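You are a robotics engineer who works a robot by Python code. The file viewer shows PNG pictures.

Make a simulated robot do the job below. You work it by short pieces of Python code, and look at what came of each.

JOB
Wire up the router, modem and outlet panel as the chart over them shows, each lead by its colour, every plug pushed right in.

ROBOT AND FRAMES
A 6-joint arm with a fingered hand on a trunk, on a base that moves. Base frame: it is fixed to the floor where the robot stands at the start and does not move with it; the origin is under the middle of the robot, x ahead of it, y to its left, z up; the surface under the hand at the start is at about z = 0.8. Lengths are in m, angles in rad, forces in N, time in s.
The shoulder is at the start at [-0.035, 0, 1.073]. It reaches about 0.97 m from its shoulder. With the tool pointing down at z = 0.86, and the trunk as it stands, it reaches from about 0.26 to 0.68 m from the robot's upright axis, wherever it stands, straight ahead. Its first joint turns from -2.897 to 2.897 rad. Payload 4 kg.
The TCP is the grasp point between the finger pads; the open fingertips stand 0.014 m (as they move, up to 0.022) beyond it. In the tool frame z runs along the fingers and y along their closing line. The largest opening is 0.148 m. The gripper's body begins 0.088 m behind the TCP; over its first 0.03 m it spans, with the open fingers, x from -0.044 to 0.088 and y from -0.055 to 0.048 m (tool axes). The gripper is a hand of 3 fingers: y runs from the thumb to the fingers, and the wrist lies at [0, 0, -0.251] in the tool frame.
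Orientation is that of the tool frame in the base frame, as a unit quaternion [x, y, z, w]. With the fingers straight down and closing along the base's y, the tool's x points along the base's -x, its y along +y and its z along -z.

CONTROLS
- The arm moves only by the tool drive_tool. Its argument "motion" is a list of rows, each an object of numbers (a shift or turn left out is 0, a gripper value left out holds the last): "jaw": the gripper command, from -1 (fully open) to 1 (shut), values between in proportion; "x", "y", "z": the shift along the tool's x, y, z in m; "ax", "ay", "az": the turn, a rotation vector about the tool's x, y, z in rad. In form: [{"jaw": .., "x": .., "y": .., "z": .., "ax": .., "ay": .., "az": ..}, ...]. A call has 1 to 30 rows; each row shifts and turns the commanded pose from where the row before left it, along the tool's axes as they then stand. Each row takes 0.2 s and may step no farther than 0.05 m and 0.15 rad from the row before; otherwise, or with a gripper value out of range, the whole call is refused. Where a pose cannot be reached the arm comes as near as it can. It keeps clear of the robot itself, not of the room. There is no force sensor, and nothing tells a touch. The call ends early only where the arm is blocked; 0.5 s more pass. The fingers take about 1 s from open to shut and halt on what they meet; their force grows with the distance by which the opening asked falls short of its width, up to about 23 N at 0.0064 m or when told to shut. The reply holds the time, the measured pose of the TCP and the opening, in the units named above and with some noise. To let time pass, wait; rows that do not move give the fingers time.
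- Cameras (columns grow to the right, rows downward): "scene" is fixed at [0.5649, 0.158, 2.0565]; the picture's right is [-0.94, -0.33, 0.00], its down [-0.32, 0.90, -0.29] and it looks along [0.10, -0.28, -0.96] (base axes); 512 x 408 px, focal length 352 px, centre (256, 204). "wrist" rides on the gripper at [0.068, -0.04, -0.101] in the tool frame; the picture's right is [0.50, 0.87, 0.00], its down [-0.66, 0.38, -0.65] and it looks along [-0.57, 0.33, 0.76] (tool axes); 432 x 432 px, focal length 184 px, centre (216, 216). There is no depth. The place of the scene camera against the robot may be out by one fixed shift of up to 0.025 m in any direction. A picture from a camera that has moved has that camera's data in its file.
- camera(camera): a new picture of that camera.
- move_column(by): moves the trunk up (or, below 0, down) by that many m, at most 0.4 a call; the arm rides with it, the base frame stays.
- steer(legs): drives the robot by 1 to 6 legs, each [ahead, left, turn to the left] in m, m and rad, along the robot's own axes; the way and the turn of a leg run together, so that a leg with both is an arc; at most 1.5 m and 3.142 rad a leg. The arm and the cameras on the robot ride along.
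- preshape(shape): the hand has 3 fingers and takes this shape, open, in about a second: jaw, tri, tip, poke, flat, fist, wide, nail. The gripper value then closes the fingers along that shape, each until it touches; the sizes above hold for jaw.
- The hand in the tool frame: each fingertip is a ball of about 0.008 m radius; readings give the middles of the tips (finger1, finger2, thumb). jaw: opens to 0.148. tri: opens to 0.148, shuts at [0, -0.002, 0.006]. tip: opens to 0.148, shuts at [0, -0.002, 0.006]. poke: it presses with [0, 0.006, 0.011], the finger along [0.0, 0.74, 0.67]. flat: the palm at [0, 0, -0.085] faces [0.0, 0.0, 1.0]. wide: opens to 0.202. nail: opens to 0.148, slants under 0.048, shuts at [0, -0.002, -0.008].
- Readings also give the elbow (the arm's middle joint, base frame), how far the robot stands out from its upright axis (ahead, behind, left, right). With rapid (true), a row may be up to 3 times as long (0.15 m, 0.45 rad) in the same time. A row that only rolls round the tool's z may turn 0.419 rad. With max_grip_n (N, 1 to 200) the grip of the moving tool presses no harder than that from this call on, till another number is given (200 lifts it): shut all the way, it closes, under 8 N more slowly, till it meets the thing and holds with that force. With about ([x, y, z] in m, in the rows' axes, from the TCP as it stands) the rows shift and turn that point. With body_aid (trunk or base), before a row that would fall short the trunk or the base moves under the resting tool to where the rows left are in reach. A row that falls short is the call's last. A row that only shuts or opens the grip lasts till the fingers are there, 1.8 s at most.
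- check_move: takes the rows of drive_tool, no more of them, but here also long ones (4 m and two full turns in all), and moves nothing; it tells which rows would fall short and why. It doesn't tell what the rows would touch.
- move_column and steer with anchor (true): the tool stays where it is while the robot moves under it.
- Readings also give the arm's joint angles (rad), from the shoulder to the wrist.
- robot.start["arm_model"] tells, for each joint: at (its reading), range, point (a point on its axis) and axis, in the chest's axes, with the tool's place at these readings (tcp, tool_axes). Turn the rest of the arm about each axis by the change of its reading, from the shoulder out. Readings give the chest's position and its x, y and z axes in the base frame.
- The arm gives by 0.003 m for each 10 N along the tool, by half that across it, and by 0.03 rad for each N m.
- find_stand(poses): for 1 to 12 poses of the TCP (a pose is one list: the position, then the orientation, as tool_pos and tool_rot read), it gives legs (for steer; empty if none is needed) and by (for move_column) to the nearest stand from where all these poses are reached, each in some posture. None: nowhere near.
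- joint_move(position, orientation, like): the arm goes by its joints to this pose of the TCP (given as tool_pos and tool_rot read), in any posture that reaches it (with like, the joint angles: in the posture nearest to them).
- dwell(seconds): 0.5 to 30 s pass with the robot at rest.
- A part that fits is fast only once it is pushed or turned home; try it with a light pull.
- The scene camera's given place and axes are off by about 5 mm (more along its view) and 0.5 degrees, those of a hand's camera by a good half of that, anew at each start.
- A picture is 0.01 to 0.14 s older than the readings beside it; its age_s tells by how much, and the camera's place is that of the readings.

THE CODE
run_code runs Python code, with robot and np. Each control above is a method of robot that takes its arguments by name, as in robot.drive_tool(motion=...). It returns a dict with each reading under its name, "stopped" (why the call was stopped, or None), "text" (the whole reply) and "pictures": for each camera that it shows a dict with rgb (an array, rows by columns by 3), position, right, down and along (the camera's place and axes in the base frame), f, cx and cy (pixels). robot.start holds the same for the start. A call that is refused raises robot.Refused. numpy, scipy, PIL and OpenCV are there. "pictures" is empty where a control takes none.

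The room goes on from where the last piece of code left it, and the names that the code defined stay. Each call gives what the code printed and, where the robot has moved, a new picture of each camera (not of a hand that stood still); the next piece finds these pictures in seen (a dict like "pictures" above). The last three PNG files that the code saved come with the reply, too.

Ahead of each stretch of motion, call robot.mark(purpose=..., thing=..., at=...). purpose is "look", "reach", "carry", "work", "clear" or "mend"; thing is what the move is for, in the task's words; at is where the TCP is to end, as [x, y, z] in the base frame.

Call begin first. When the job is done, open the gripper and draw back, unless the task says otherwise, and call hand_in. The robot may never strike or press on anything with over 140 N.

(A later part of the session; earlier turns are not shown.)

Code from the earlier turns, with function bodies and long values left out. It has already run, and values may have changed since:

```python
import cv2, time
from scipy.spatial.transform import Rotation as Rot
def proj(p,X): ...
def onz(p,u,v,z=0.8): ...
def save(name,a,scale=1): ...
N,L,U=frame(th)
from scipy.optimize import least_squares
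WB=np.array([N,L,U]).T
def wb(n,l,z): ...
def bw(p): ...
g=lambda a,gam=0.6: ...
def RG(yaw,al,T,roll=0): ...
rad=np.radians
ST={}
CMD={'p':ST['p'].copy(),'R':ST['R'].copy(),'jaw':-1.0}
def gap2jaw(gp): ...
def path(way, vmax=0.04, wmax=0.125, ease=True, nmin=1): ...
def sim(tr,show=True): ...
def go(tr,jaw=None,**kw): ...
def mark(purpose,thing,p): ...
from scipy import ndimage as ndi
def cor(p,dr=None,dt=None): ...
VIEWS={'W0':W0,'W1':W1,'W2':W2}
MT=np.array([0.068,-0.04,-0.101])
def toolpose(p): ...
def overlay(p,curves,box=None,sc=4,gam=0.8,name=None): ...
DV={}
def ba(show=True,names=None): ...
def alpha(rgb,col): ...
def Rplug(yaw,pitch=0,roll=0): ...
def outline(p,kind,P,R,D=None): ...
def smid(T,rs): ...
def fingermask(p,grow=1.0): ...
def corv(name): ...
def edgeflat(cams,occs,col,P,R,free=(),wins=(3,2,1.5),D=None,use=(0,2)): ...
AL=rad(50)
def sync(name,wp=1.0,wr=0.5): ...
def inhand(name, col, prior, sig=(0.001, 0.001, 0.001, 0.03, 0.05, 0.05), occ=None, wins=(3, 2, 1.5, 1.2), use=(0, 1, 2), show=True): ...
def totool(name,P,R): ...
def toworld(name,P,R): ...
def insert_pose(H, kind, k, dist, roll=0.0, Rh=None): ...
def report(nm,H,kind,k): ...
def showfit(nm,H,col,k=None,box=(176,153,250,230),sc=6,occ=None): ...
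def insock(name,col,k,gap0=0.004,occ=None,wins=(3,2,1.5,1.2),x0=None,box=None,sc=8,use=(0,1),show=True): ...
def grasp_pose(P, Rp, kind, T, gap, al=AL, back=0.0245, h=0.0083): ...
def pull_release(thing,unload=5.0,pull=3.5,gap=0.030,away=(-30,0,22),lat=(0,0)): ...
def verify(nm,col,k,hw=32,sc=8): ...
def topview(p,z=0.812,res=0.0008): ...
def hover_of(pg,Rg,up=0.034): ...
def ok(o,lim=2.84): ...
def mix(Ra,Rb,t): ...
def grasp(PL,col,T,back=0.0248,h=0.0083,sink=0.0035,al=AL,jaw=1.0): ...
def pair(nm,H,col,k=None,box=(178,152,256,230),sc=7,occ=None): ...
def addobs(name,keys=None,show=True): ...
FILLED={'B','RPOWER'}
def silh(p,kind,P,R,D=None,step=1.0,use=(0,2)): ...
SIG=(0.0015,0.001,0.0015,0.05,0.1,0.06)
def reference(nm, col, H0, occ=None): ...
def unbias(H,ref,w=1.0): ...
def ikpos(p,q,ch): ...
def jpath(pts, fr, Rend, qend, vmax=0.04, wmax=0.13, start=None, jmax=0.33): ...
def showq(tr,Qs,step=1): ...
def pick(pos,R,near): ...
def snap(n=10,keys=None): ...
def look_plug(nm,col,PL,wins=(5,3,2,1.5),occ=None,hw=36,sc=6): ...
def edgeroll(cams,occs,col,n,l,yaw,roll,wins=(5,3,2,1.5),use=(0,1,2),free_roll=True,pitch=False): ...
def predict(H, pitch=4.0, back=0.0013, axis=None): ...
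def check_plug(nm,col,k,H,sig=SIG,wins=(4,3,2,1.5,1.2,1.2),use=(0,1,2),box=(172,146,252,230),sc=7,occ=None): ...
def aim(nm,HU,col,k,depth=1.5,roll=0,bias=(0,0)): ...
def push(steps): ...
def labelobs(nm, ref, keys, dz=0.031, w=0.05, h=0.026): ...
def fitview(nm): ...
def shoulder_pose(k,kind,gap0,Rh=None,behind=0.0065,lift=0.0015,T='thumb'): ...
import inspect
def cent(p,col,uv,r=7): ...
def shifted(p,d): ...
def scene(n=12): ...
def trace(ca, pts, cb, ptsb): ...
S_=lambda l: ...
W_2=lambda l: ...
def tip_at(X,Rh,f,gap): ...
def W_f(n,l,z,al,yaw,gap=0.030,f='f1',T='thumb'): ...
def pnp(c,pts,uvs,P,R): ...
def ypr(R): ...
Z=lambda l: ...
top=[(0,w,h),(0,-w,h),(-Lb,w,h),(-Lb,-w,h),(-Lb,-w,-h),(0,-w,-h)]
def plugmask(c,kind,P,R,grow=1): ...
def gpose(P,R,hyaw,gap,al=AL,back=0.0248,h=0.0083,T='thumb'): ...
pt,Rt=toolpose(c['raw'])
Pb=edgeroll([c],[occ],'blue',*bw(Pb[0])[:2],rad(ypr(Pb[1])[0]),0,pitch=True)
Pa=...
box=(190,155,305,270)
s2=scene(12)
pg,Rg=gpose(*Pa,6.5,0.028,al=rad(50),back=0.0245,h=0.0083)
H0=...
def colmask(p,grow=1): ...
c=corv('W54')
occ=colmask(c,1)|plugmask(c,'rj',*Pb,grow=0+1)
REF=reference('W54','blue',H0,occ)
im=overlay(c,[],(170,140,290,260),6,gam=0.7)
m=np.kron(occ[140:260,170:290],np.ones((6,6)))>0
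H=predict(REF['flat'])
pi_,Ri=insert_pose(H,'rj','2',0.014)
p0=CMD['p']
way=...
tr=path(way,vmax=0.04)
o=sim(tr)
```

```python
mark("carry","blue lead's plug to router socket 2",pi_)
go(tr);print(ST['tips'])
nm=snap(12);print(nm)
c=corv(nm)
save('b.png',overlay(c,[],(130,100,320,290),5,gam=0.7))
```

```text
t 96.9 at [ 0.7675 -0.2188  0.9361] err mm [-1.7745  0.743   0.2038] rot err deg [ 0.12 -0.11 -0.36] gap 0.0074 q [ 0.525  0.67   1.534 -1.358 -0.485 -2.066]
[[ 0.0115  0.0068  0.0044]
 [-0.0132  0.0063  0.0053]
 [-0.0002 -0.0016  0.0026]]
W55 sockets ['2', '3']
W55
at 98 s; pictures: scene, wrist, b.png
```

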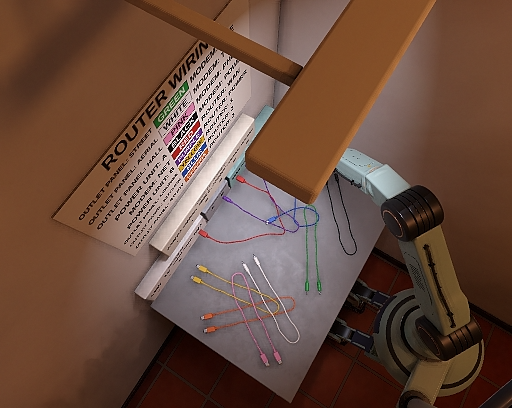

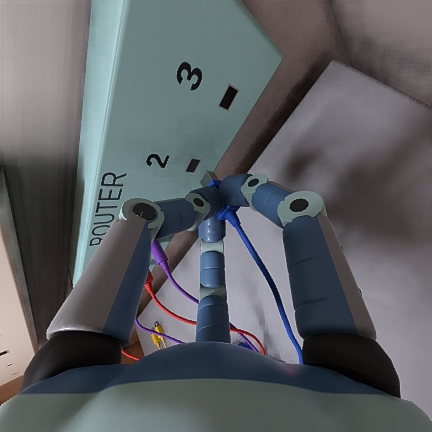

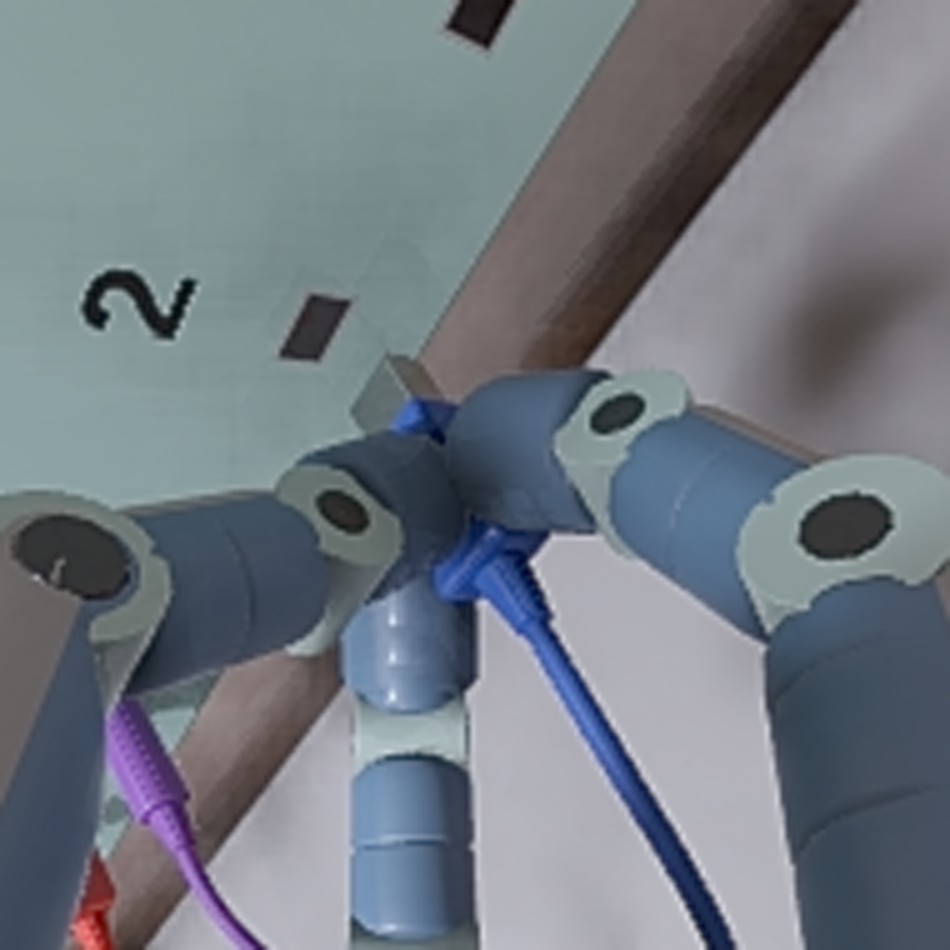

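```python
def polymask(polys,org=(130,100),sc=5):
    M=np.zeros((432,432),np.uint8)
    for p in polys: cv2.fillPoly(M,[np.round((np.array(p)/sc+org-0.5)*16).astype(np.int32)],1,shift=4)
    return M>0
OCCB=polymask([[(290,460),(380,428),(440,436),(472,490),(470,525),(433,575),(370,600),(300,650),(130,690),(120,520)],[(443,440),(468,393),(540,370),(620,368),(700,400),(640,552),(590,532),(500,530),(460,497)]])
H,HU=check_plug(nm,'blue','2',H,occ=OCCB)
print(DV[nm]*1000)
```

```text
in hand: shift mm [ 0.07 -0.15 -0.34] roll,pitchdown,yaw deg [-0.8  6.6  0.9] n 86 rms px 0.23
W55 tip-socket mm (in,left,up) [-16.18  -2.89  -2.19] yaw,pitch up,roll deg [-0.8 -3.7 -0.6]
[-0.2059 -0.0243 -0.0779 -0.2095  0.5705  0.2741]
at 98 s; pictures: a.png
```

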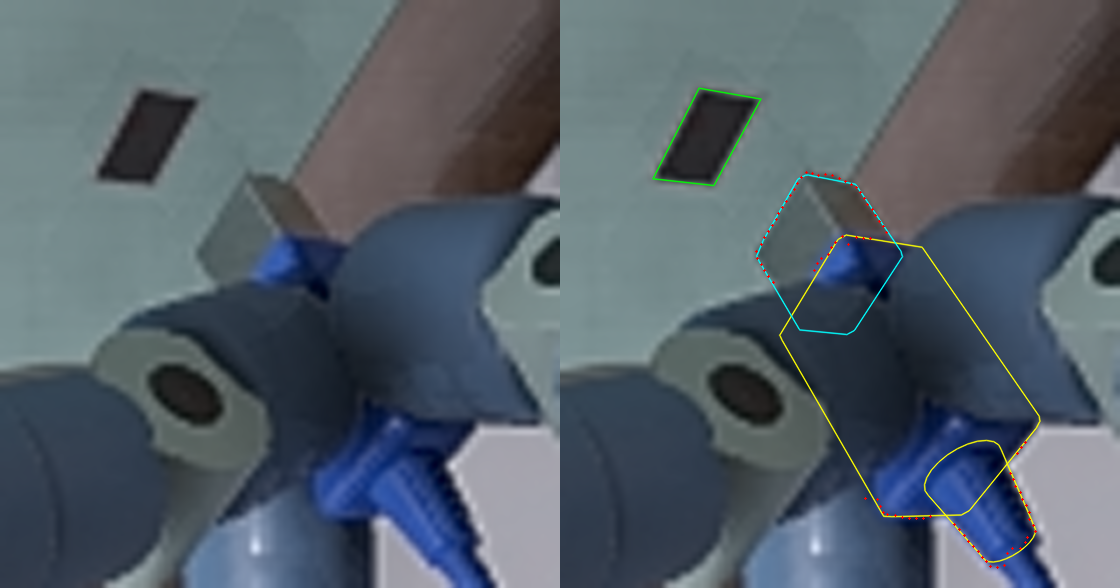

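```python
c=corv(nm);pt,Rt=toolpose(c['raw']);print(bw(pt),bw(CMD['p']),bw(ST['p']),np.degrees(bw(Rot.from_matrix(Rt@CMD['R'].T).as_rotvec())))
report(nm,H,'rj','2');report(nm,predict(REF['flat']),'rj','2')
print(REF['dP'],np.degrees(Rot.from_matrix(REF['dR']).as_rotvec()))
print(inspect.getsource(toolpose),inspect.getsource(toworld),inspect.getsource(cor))
print(VIEWS[nm]['r']['tool_pos'],bw(VIEWS[nm]['r']['tool_pos']))
```

```text
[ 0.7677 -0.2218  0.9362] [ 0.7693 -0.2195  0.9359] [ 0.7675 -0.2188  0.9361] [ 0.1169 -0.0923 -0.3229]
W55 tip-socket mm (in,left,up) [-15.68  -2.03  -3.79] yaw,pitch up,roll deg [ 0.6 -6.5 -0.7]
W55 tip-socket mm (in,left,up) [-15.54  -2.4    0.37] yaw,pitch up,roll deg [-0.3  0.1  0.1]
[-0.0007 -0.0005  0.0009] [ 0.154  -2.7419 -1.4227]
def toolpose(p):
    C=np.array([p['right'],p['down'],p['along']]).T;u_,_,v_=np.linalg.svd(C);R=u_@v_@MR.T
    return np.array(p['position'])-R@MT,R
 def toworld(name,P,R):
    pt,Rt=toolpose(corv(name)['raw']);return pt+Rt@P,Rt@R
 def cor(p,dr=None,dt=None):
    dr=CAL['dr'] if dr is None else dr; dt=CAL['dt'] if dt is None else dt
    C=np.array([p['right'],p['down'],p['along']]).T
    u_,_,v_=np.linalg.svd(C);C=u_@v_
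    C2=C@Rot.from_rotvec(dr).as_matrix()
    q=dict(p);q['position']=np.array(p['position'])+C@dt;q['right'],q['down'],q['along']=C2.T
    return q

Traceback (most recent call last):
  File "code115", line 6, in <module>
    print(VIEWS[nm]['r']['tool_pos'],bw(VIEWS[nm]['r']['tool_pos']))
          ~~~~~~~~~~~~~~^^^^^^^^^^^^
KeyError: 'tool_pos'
at 98 s; pictures: none, as the robot has not moved
```

```python
if aim(nm,HU,'blue','2',depth=1.5,bias=(0,0.3)):
    nm=snap(12)
    H,HU=check_plug(nm,'blue','2',H,occ=OCCB,wins=(2,1.5,1.2))
```

```text
sync mm [-1.5473 -2.2384  0.3092] deg [ 0.12 -0.1  -0.34]
t 98.7 at [ 0.785  -0.2172  0.9378] err mm [0.4284 2.1222 1.3376] rot err deg [-0.26  0.12 -0.06] gap 0.0069 q [ 0.518  0.71   1.499 -1.244 -0.527 -2.168]
W56 sockets ['3']
in hand: shift mm [-0.6  -0.41 -0.24] roll,pitchdown,yaw deg [-1.  -3.5 -1.3] n 87 rms px 0.23
W56 tip-socket mm (in,left,up) [ 0.54 -1.01  2.24] yaw,pitch up,roll deg [-1.2  3.5 -1.4]
at 99 s; pictures: scene, wrist, a.png
```

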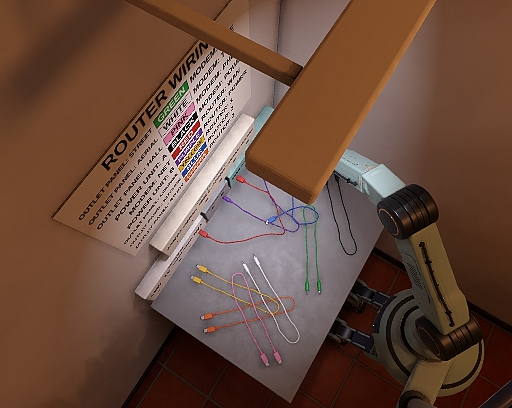

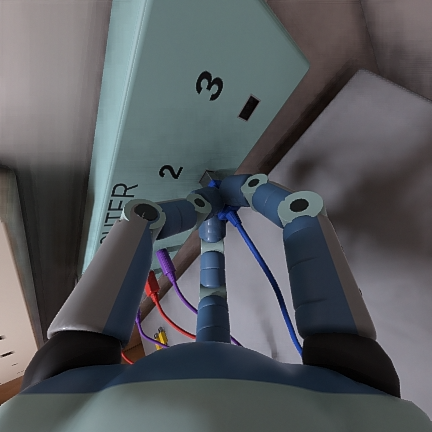

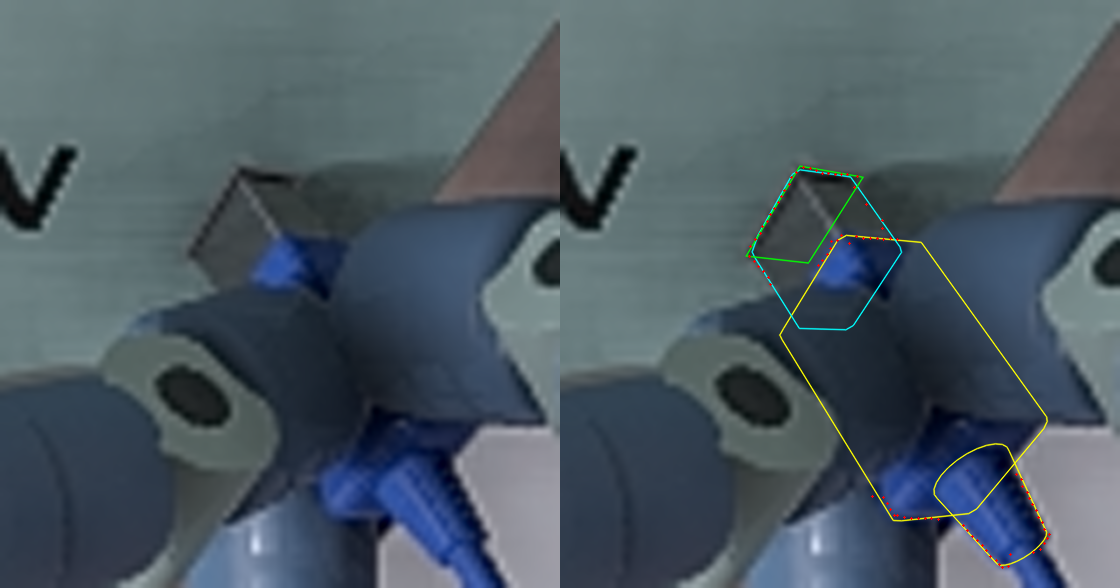

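```python
x,P,R,im=insock(nm,'blue','2',gap0=0.012,occ=OCCB,wins=(2,1.5,1.2))
c=corv(nm);pt,Rt=toolpose(c['raw']);print(bw(pt-CMD['p'])*1000)
save('a.png',np.hstack([overlay(VIEWS['W55'],[],(185,160,250,235),8,gam=0.55),overlay(VIEWS[nm],[],(185,160,250,235),8,gam=0.55),im if im.shape[0]==600 else cv2.resize(im,(600,600))]))
```

```text
W56 2 gap mm 11.29 +- 0.59 yaw,pitch up [-1.8  2.9] [1.6 2.1] off [-0.05  0.04] n 55 rms 0.24
[-0.3045  0.1807  0.1234]
at 99 s; pictures: a.png
```

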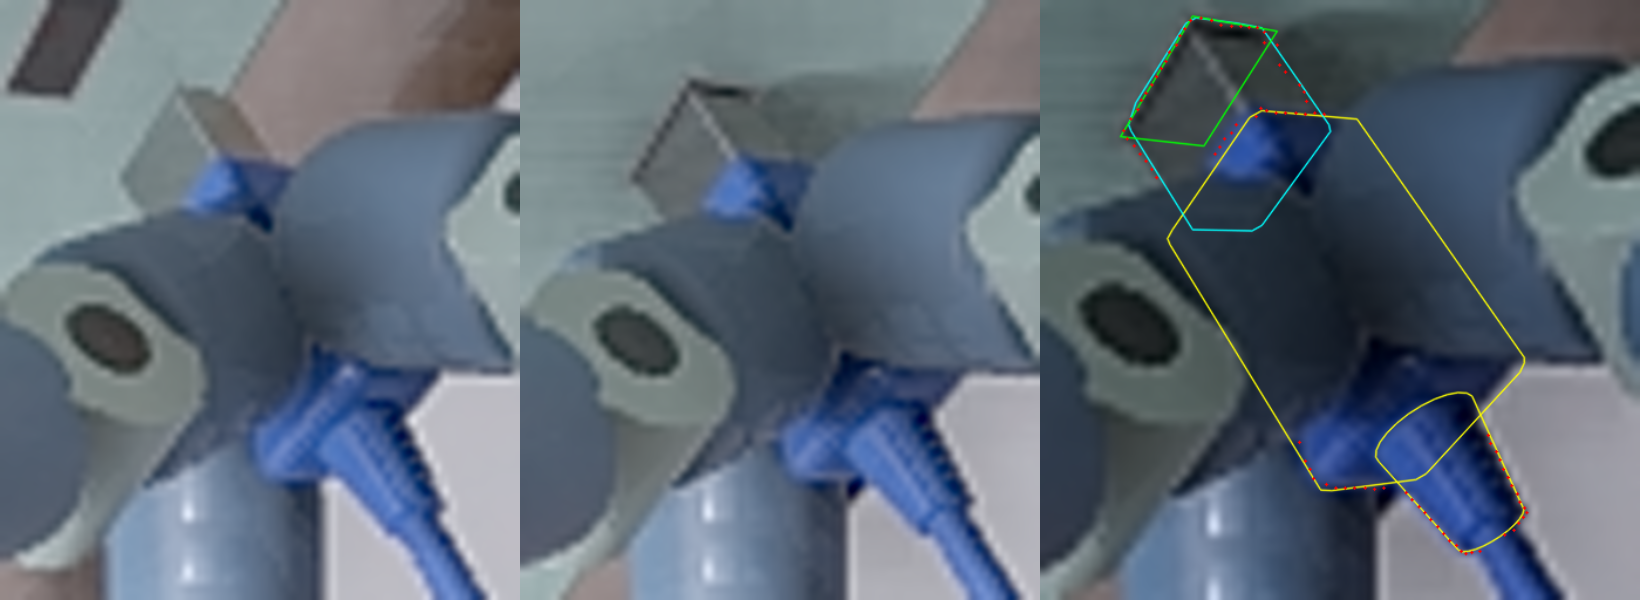

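```python
push([(4,0,1.0),(9,0,1.8),(14,0,2.4),(17.5,0,2.6)])
nm=snap(12)
x,P,R,im=insock(nm,'blue','2',gap0=0.001,occ=OCCB,wins=(3,2,1.5,1.2))
save('a.png',np.hstack([overlay(VIEWS[nm],[],(180,150,250,230),8,gam=0.55),cv2.resize(im,(640,640))]))
```

```text
t 100.3 at [ 0.7976 -0.2178  0.9384] err mm [-4.5174  1.3637 -0.6624] rot err deg [-0.07  0.1  -0.06] gap 0.0071 q [ 0.508  0.733  1.44  -1.3   -0.51  -2.094]
W57 sockets ['3']
W57 2 gap mm 0.38 +- 0.56 yaw,pitch up [-1.4 -0.4] [1.9 2.6] off [0.   0.17] n 52 rms 0.21
at 100 s; pictures: scene, wrist, a.png
```

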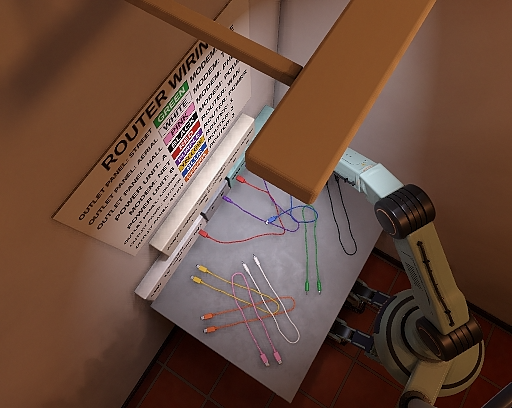

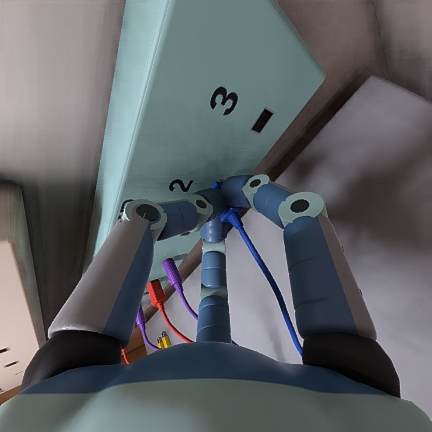

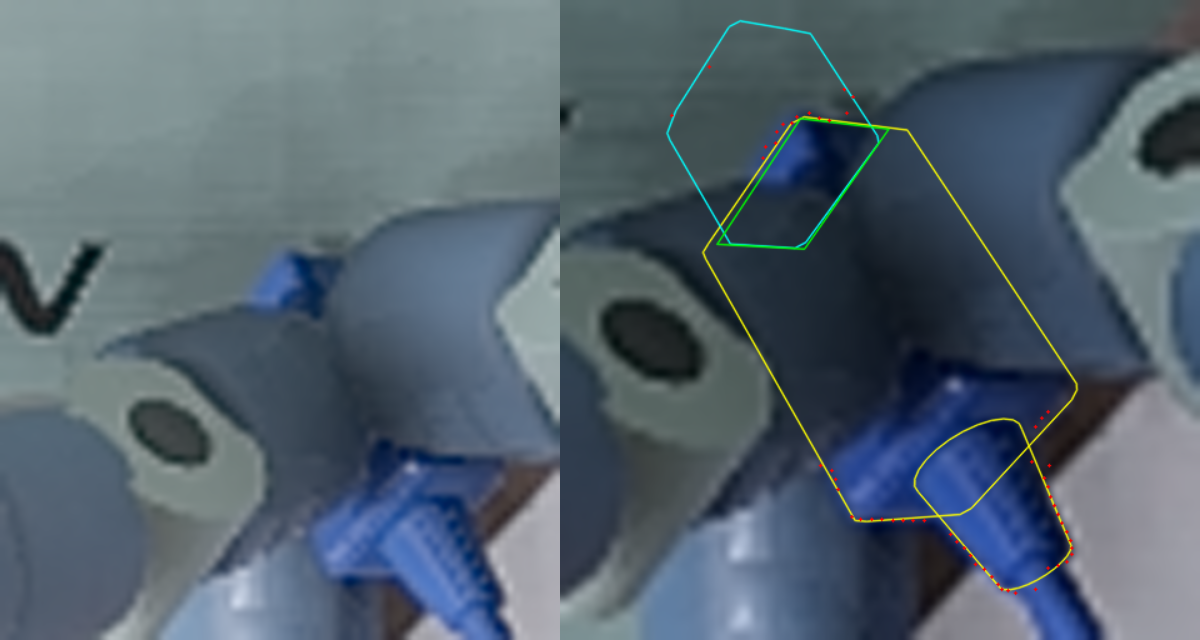

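```python
pull_release("blue lead's plug",unload=4.5,pull=3.0,gap=0.030,away=(-30,0,22),lat=(0,-0.8))
nm=snap(12)
x,P,R,im=insock(nm,'blue','2',gap0=0.0005,wins=(3,2,1.5,1.2),occ=fingermask(corv(nm),1))
save('a.png',verify(nm,'blue','2'))
```

```text
t 101.1 at [ 0.7957 -0.2171  0.9379] err mm [ 1.0797  2.1188 -0.3624] rot err deg [-0.11 -0.2  -0.11] gap 0.0061 q [ 0.511  0.728  1.459 -1.269 -0.518 -2.129]
t 102.8 at [ 0.7647 -0.2165  0.9595] err mm [ 0.1615  2.9816 -0.7624] rot err deg [-0.03 -0.26 -0.07] gap 0.0291 q [ 0.539  0.635  1.578 -1.253 -0.55  -2.166]
W58 sockets ['STUDY', 'LOUNGE', '1', '3']
W58 2 gap mm 0.26 +- 0.41 yaw,pitch up [-1.  -0.6] [1.2 1.7] off [0.08 0.01] n 67 rms 0.16
at 103 s; pictures: scene, wrist, a.png
```

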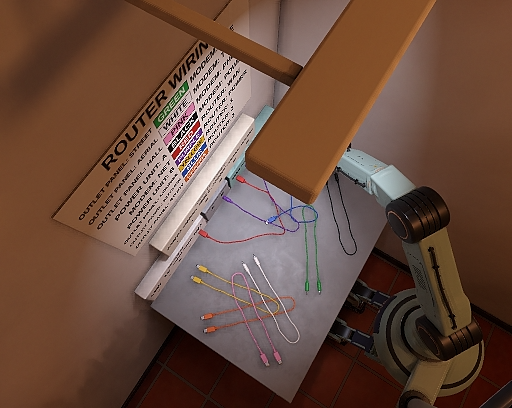

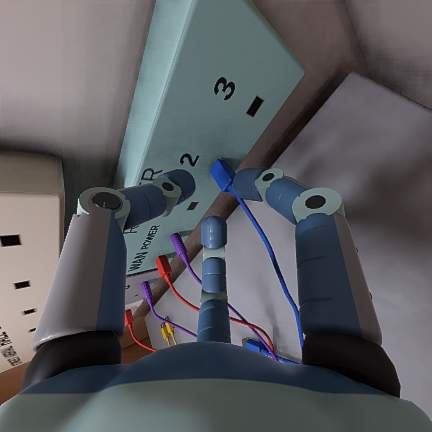

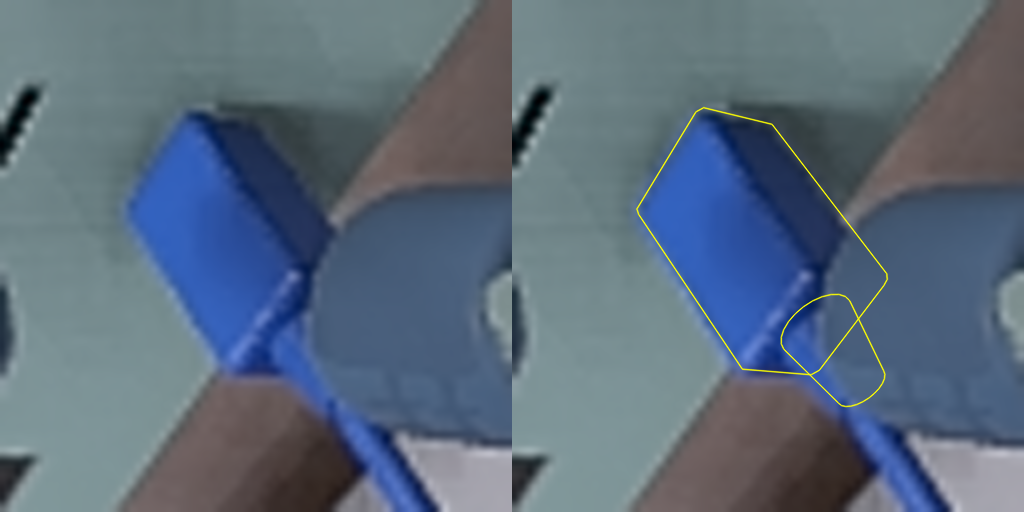

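```python
FILLED.add('2')
ba()
sc=scene(16)
save('b.png',g(topview(sc,0.806),0.8),1)
save('c.png',overlay(sc,[],(215,165,345,265),8))
save('a.png',overlay(corv(nm),[],(130,230,350,400),5,gam=0.7))
```

```text
dr deg [0.0734 0.0086 0.0248] [0.0401 0.028  0.042 ] dt mm [0.9032 0.0502 3.7714] [0.2329 0.2624 0.3549] 
wall deg 0.4704636354301655 0.05018120651045671 n,z,z,dn [ 0.8158  0.9248  1.0651 -0.0003] [0.2673 0.3221 0.3495 0.2629] cost 57.541668862222274 129
L {'STREET': 0.2447, 'AERIAL': 0.1698, 'HALL': 0.0943, 'STUDY': 0.0193, 'LOUNGE': -0.0559, 'KITCHEN': -0.1308, 'LINE': 0.3945, 'TV': 0.3374, 'PHONE': 0.2822, 'MPOWER': 0.2261, 'NET': 0.1703, 'A': 0.0849, 'B': 0.0289, 'WAN': -0.0561, 'RPOWER': -0.1122, '1': -0.1683, '2': -0.2243, '3': -0.2802}
W48 1 [-0.2 -0.1  0.  -0.2  0.3  0.4]
W49 2 [-0.  -0.7  0.1 -0.5 -0.1 -0.5]
W55 2 [-0.3 -0.  -0.1 -0.3  0.8  0.5]
W56 1 [ 0.1 -0.1 -0.1 -0.5 -0.3 -0.1]
W57 1 [ 0.1 -0.1 -0.1 -0.5 -0.3 -0. ]
W58 4 [ 0.5 -0.  -0.5  0.1 -1.3 -0.7]
at 103 s; pictures: b.png, c.png, a.png
```

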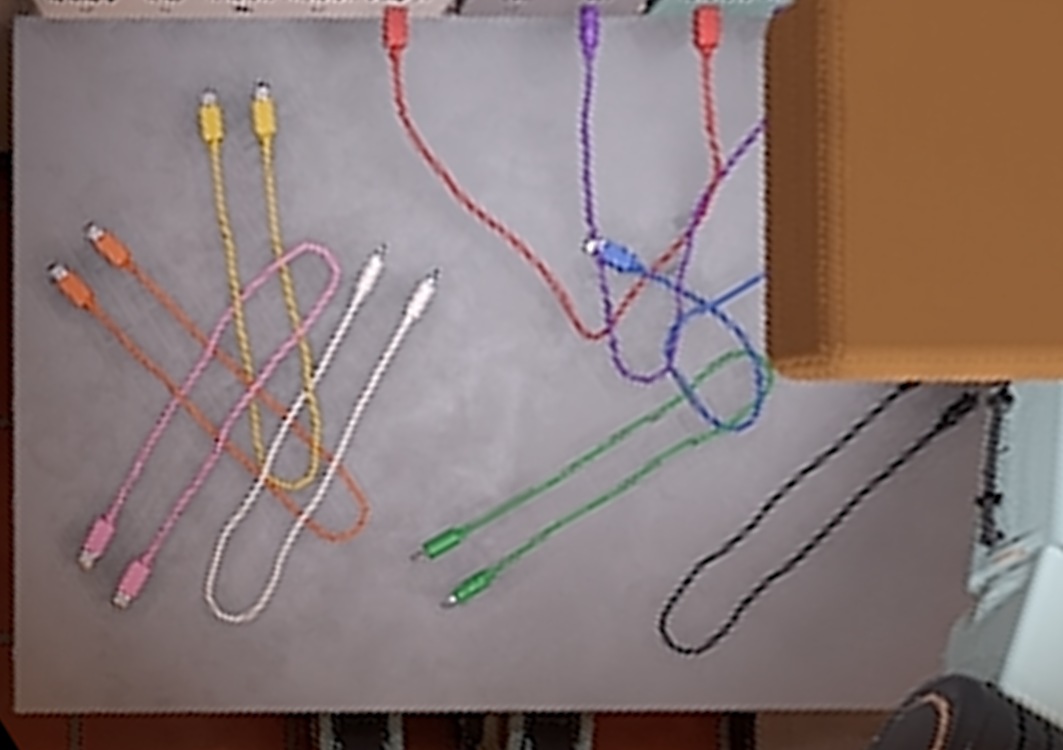

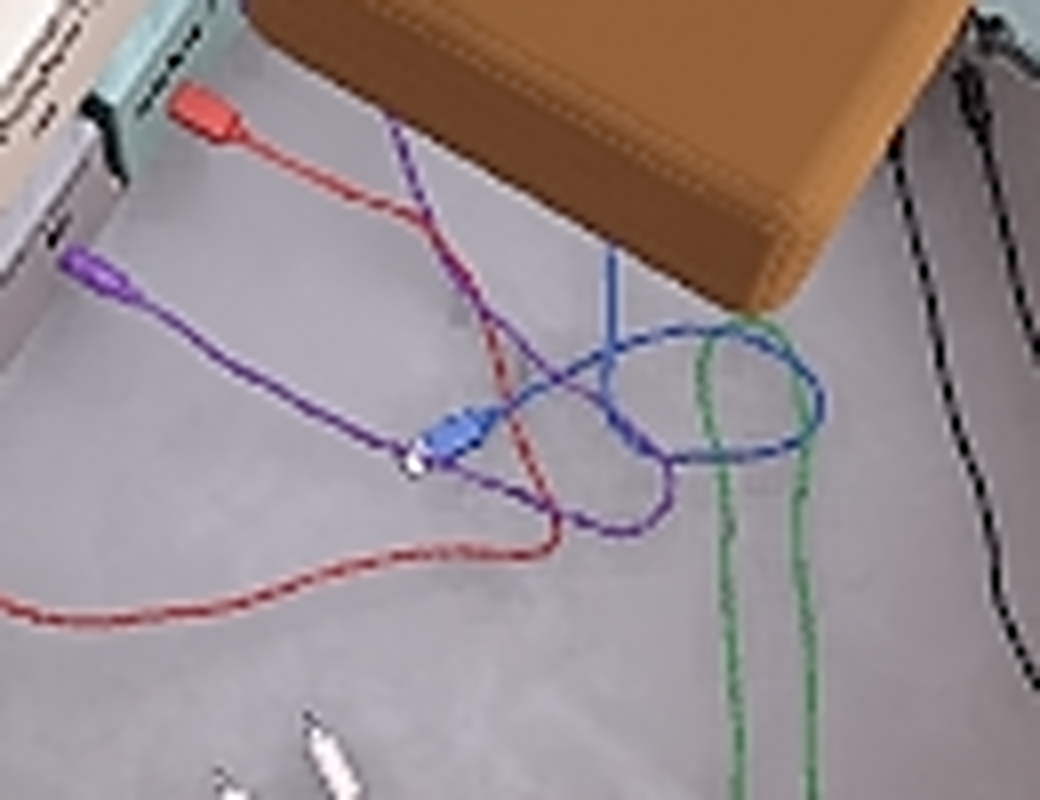

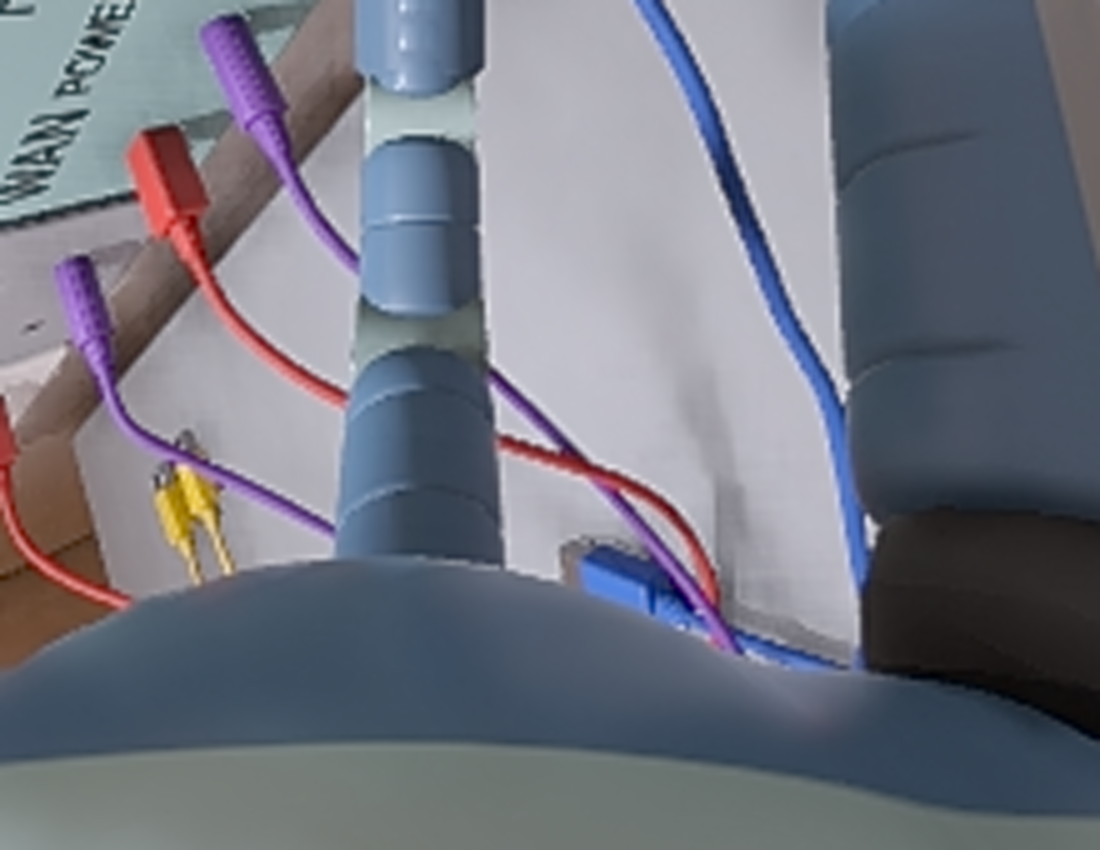

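```python
c=corv(nm)
def tri2(ca,a,cb,b):
    s=least_squares(lambda X:np.r_[proj(ca,X)-a,proj(cb,X)-b],wb(0.65,0,0.82));return np.r_[bw(s.x),np.abs(s.fun).max()]
print(tri2(c,(248,343.5),sc,(268.5,221.3)),tri2(c,(263,350.6),sc,(275.6,217.8)))
S_=lambda l:[np.array(p)/8+[215,165] for p in l];W_5=lambda l:[np.array(p)/5+[130,230] for p in l]
print(trace(c,W_5([(300,200),(500,380),(570,450),(620,500),(680,580),(720,630),(740,655)]),sc,S_([(395,120),(428,220),(460,275),(490,320),(555,378),(610,408),(665,460),(668,510),(625,533),(555,510)])).round(3))
print(trace(c,W_5([(250,340),(340,400),(510,440),(600,470),(670,510),(705,560),(712,600)]),sc,S_([(240,130),(330,182),(425,220),(460,275),(490,330),(508,400),(530,460),(555,510),(555,545),(500,553),(400,560)])).round(3))
print(trace(c,W_5([(700,630),(760,650),(830,665)]),sc,S_([(490,418),(555,378),(610,348),(680,330),(760,340),(820,400)])).round(3))
occ=fingermask(c,0);occ[:]=False;occ|=ndi.binary_dilation((alpha(c['rgb'],'purple')>0.4)|(alpha(c['rgb'],'red')>0.3),iterations=1)
for ro in (0,-40,40):
    Pt=edgeroll([c],[occ],'blue',0.652,0.002,rad(62),rad(ro),wins=(5,3,2,1.5),pitch=True)
box=(235,325,295,370)
save('a.png',np.hstack([overlay(c,[],box,10,gam=0.7),overlay(c,outline(c,'rj',*Pt),box,10,gam=0.7)]))
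```

```text
[ 0.655  -0.0006  0.8061  0.8807] [ 0.6397 -0.0256  0.8063  0.8712]
[[ 0.768 -0.102  0.921 11.264]
 [ 0.714 -0.086  0.877  0.185]
 [ 0.691 -0.074  0.856  0.107]
 [ 0.675 -0.069  0.843  0.079]
 [ 0.65  -0.061  0.83   0.084]
 [ 0.635 -0.06   0.824  0.168]
 [ 0.628 -0.059  0.821  0.161]]
[[ 0.752 -0.054  0.92   0.182]
 [ 0.728 -0.06   0.906  0.231]
 [ 0.701 -0.075  0.873  0.095]
 [ 0.683 -0.071  0.847  0.113]
 [ 0.665 -0.066  0.825  0.148]
 [ 0.648 -0.055  0.812  0.12 ]
 [ 0.638 -0.046  0.808  0.069]]
[[ 0.632 -0.037  0.809  0.108]
 [ 0.623 -0.054  0.808  0.028]
 [ 0.616 -0.071  0.805  0.099]]
blue front [ 0.6542 -0.0057  0.8075] yaw 66.1 roll -46.4 pitch -5.2 rms 0.26 [58]
blue front [ 0.6546 -0.0081  0.8094] yaw 67.0 roll -47.3 pitch -6.3 rms 0.26 [58]
blue front [ 0.6542 -0.0032  0.8061] yaw 64.8 roll 40.1 pitch -0.1 rms 0.3 [61]
at 103 s; pictures: a.png
```

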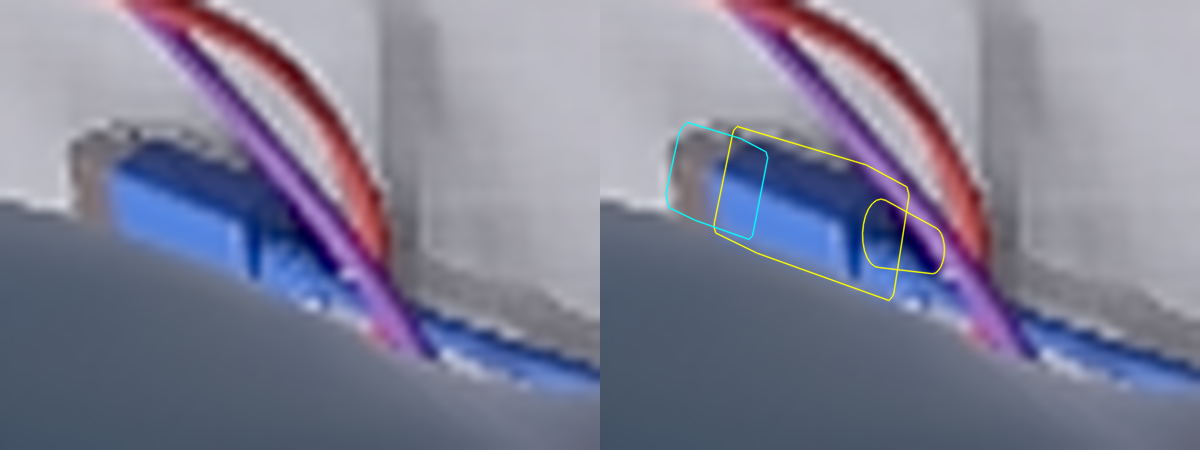

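```python
PLb=(wb(0.655,-0.001,0.808),Rplug(rad(60)))
pg,Rg=grasp_pose(*PLb,'rj','thumb',0.036)
ph=hover_of(pg,Rg,0.045)-(Rg@MT*np.array([1,1,0]))*0.1
print(bw(pg),bw(ph))
way=[(wb(0.735,-0.195,0.978),mix(CMD['R'],Rg,0.15)),(wb(0.675,-0.07,0.955),mix(CMD['R'],Rg,0.65)),(wb(0.660,-0.022,0.905),mix(CMD['R'],Rg,0.93)),(wb(0.657,-0.022,0.872),Rg)]
tr=path(way);o=sim(tr)
if ok(o):
    mark("reach","blue lead's second plug",pg)
    go(tr,jaw=gap2jaw(0.036))
    nm=snap(12);print(nm)
    save('a.png',overlay(corv(nm),[],(130,100,320,290),5,gam=0.7))
```

```text
[ 0.6447 -0.0189  0.8219] [ 0.6518 -0.0359  0.8669]
[[ 0.57  0.6   1.61 -1.36 -0.61 -2.12  0.    0.75 -0.21  0.97  0.54 -0.23  1.11]
 [ 0.59  0.56  1.65 -1.48 -0.7  -2.12  0.    0.73 -0.19  0.98  0.53 -0.23  1.12]
 [ 0.58  0.54  1.69 -1.55 -0.78 -2.15  0.    0.71 -0.16  0.98  0.52 -0.23  1.12]
 [ 0.57  0.52  1.73 -1.62 -0.84 -2.19  0.    0.7  -0.12  0.97  0.51 -0.21  1.12]
 [ 0.55  0.52  1.76 -1.68 -0.89 -2.22  0.    0.68 -0.09  0.96  0.51 -0.2   1.11]
 [ 0.53  0.53  1.75 -1.76 -0.94 -2.24  0.    0.67 -0.07  0.95  0.52 -0.19  1.11]
 [ 0.49  0.56  1.73 -1.82 -0.98 -2.28  0.    0.67 -0.04  0.94  0.53 -0.18  1.09]
 [ 0.47  0.62  1.69 -1.89 -1.02 -2.32  0.    0.66 -0.02  0.91  0.55 -0.18  1.07]
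 [ 0.47  0.69  1.64 -1.93 -1.05 -2.35  0.    0.66 -0.02  0.89  0.56 -0.19  1.05]
 [ 0.47  0.72  1.62 -1.94 -1.06 -2.36  0.    0.66 -0.02  0.87  0.56 -0.19  1.03]]
t 105.1 at [ 0.6584 -0.0174  0.8728] err mm [1.4132 4.5504 0.8   ] rot err deg [-0.21 -0.3   0.02] gap 0.0341 q [ 0.463  0.719  1.62  -1.936 -1.049 -2.37 ]
W59 sockets ['PHONE']
W59
at 105 s; pictures: scene, wrist, a.png
```

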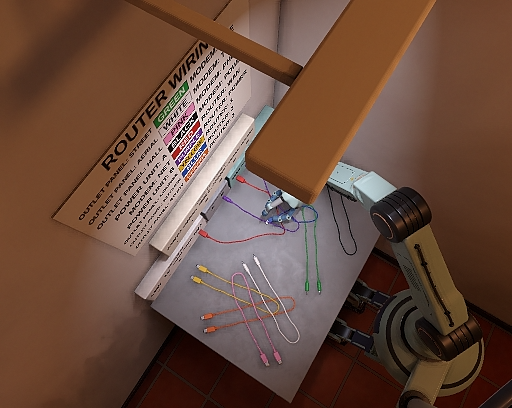

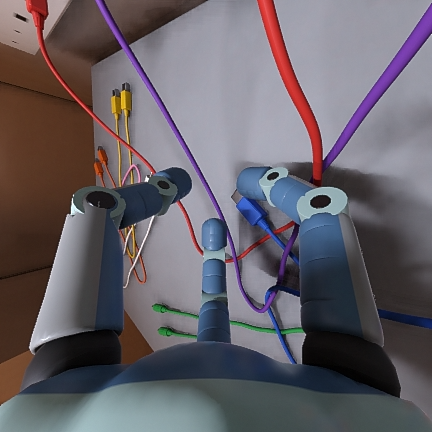

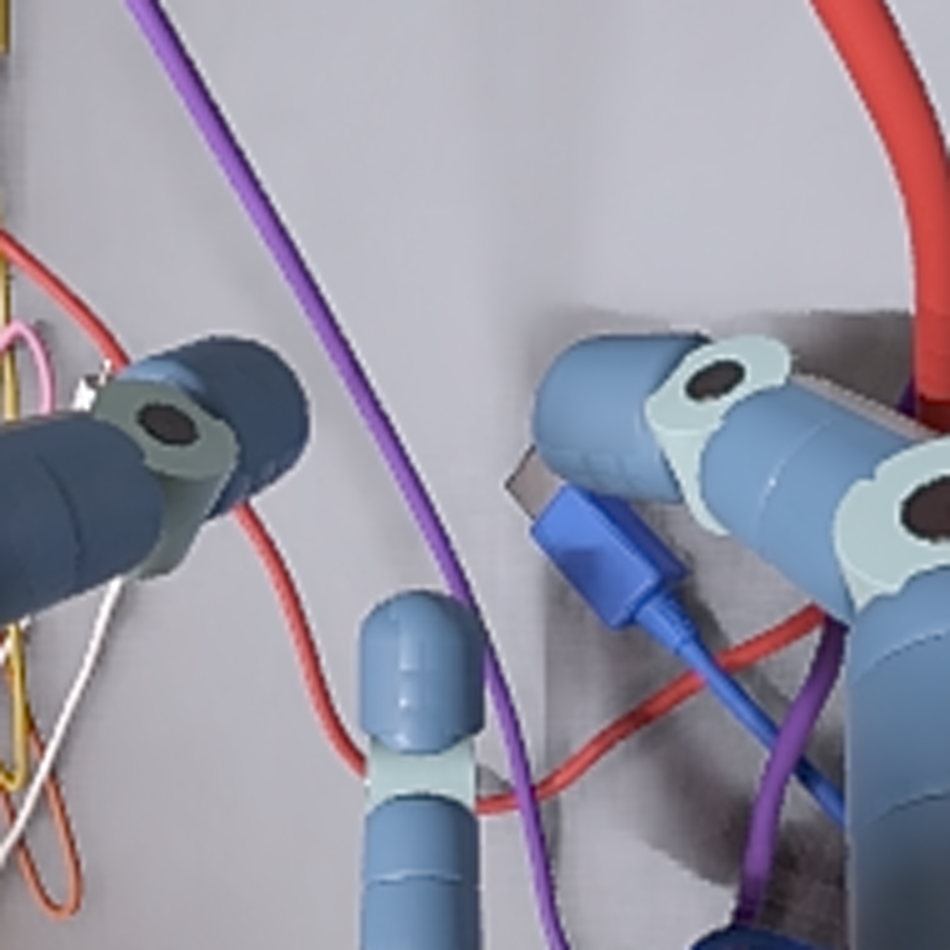

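```python
c=corv(nm);occ=fingermask(c,0);pt,Rt=toolpose(c['raw']);print(bw(pt-CMD['p'])*1000)
print(bw(onz(c,*(np.array([565,510])/5+[130,100]),0.809)))
for ro in (0,-30,30):
    Pt=edgeroll([c],[colmask(c,1)],'blue',0.655,-0.001,rad(62),rad(ro),wins=(5,3,2,1.5),pitch=True)
Pt=edgeroll([c],[colmask(c,1)],'blue',0.655,-0.001,rad(62),0,wins=(5,3,2,1.5),pitch=True)
Pf=edgeflat([c],[colmask(c,1)],'blue',wb(0.655,-0.001,0.806),Rplug(rad(62)),use=(0,1,2),wins=(5,3,2,1.5))[:2]
box=(222,180,286,244)
save('a.png',np.hstack([overlay(c,[],box,8,gam=0.7),overlay(c,outline(c,'rj',*Pt),box,8,gam=0.7),overlay(c,outline(c,'rj',*Pf),box,8,gam=0.7)]))
```

```text
[ 2.1119  2.0428 -0.9669]
[ 0.6533 -0.0023  0.809 ]
blue front [ 0.6535 -0.0004  0.8058] yaw 64.7 roll 2.4 pitch -7.6 rms 0.18 [108]
blue front [ 0.6534 -0.0003  0.8057] yaw 64.6 roll 2.1 pitch -7.6 rms 0.19 [108]
blue front [0.6529 0.0002 0.8046] yaw 65.3 roll 73.8 pitch -8.0 rms 0.26 [114]
blue front [ 0.6535 -0.0004  0.8058] yaw 64.7 roll 2.4 pitch -7.6 rms 0.18 [108]
blue front [ 0.6539 -0.      0.8062] yaw 60.7 table 0.8 {} rms px 0.27 [112]
at 105 s; pictures: a.png
```

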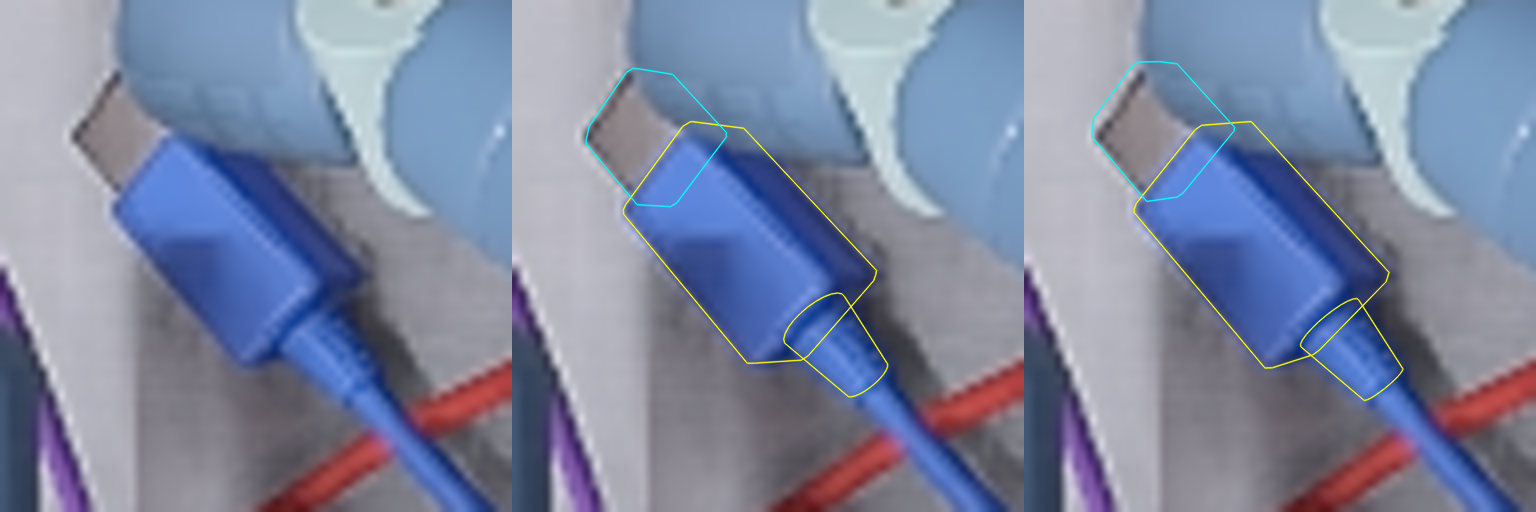

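```python
sync(nm,1.0,0.5)
PLb=(0.5*(Pt[0]+Pf[0]),Rplug(rad(63)))
grasp(PLb,'blue','thumb',back=0.0248,h=0.0098,sink=0.0033,al=rad(46))
nm=snap(10);print(nm)
c=corv(nm)
save('a.png',np.hstack([overlay(c,[],(170,140,290,260),6,gam=0.7),overlay(c,outline(c,'rj',*Pt),(170,140,290,260),6,gam=0.7)]))
```

```text
sync mm [ 2.1119  2.0428 -0.9669] deg [-0.16 -0.32  0.02]
t 106.8 at [ 0.6435 -0.0193  0.8185] err mm [-1.0118 -1.0104 -0.9668] rot err deg [0.24 0.   0.  ] gap 0.0092 q [ 0.449  0.794  1.613 -1.979 -0.995 -2.423]
[[ 0.0144  0.007   0.0072]
 [-0.015   0.0083  0.0066]
 [-0.0004 -0.0119  0.0053]]
W60 sockets []
W60
at 107 s; pictures: scene, wrist, a.png
```

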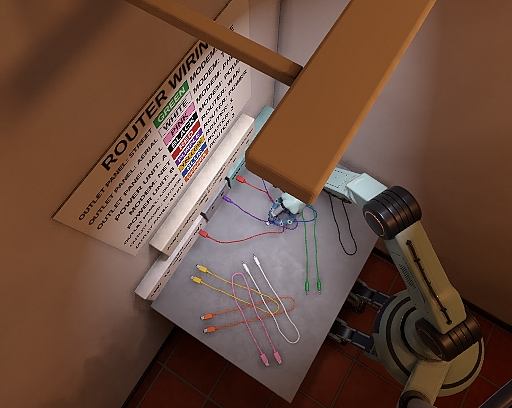

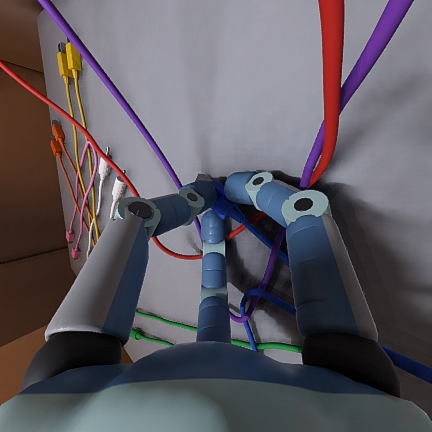

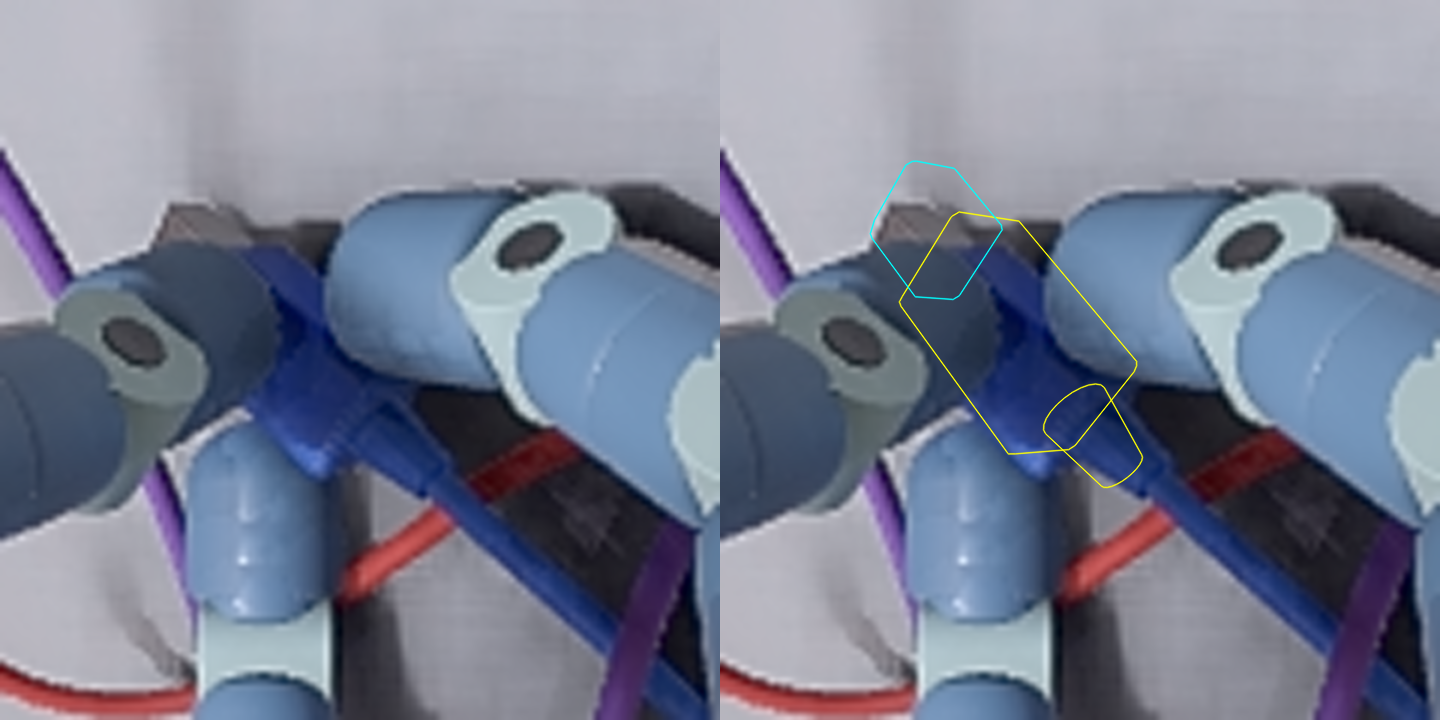

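```python
OC1=polymask([[(60,300),(150,243),(230,243),(268,280),(277,340),(245,405),(170,450),(100,510),(0,520),(0,330)],[(326,290),(345,225),(400,192),(600,190),(600,420),(500,390),(400,382),(345,350)]],(170,140),6)
Pf=edgeflat([c],[OC1],'blue',Pt[0]-Pt[1][:,0]*0.003+Pt[1][:,1]*0.002,Rplug(rad(69)),use=(0,1,2),wins=(4,3,2,1.5,1.2))[:2]
Hf=totool(nm,*Pf);Hb=inhand(nm,'blue',Hf,sig=SIG,occ=OC1,wins=(2,1.5,1.2))
def ingrip(H,T='thumb',al=AL):
    Rh=RG(0,al,T);a=WB.T@Rh@H[1];tp=np.array(ST['tips']);S=smid(T,0.0165)
    print('plug vs hand: yaw,pitch up,roll',ypr(Rh@H[1]),' S in plug frame mm',((S-H[0])@H[1]*1000).round(1),' tips',[((t-H[0])@H[1]*1000).round(1).tolist() for t in tp])
ingrip(Hf);ingrip(Hb);ingrip(REF['flat'])
save('a.png',np.hstack([showfit(nm,Hf,'blue',None,(180,155,270,245),8,OC1),showfit(nm,Hb,'blue',None,(180,155,270,245),8,OC1)]))
```

```text
blue front [ 0.649  -0.001   0.8062] yaw 70.3 table 0.8 {} rms px 0.24 [76]
in hand: shift mm [-0.21 -0.43  0.79] roll,pitchdown,yaw deg [0.4 1.1 0.7] n 77 rms px 0.23
plug vs hand: yaw,pitch up,roll [ 7.3  3.8 -0.6]  S in plug frame mm [-21.5  -0.7   3.5]  tips [[-21.5, -15.2, 3.4], [-19.1, 14.1, 2.9], [-8.0, -2.1, 18.4]]
plug vs hand: yaw,pitch up,roll [ 8.   2.6 -0.2]  S in plug frame mm [-21.4  -0.2   2.7]  tips [[-21.5, -14.8, 2.7], [-18.7, 14.5, 2.1], [-8.2, -1.7, 17.8]]
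plug vs hand: yaw,pitch up,roll [-0.4  0.2 -0.1]  S in plug frame mm [-22.7  -1.1   1.4]  tips [[-20.7, -15.5, 1.4], [-22.2, 13.9, 0.8], [-10.1, -0.6, 17.1]]
at 107 s; pictures: a.png
```

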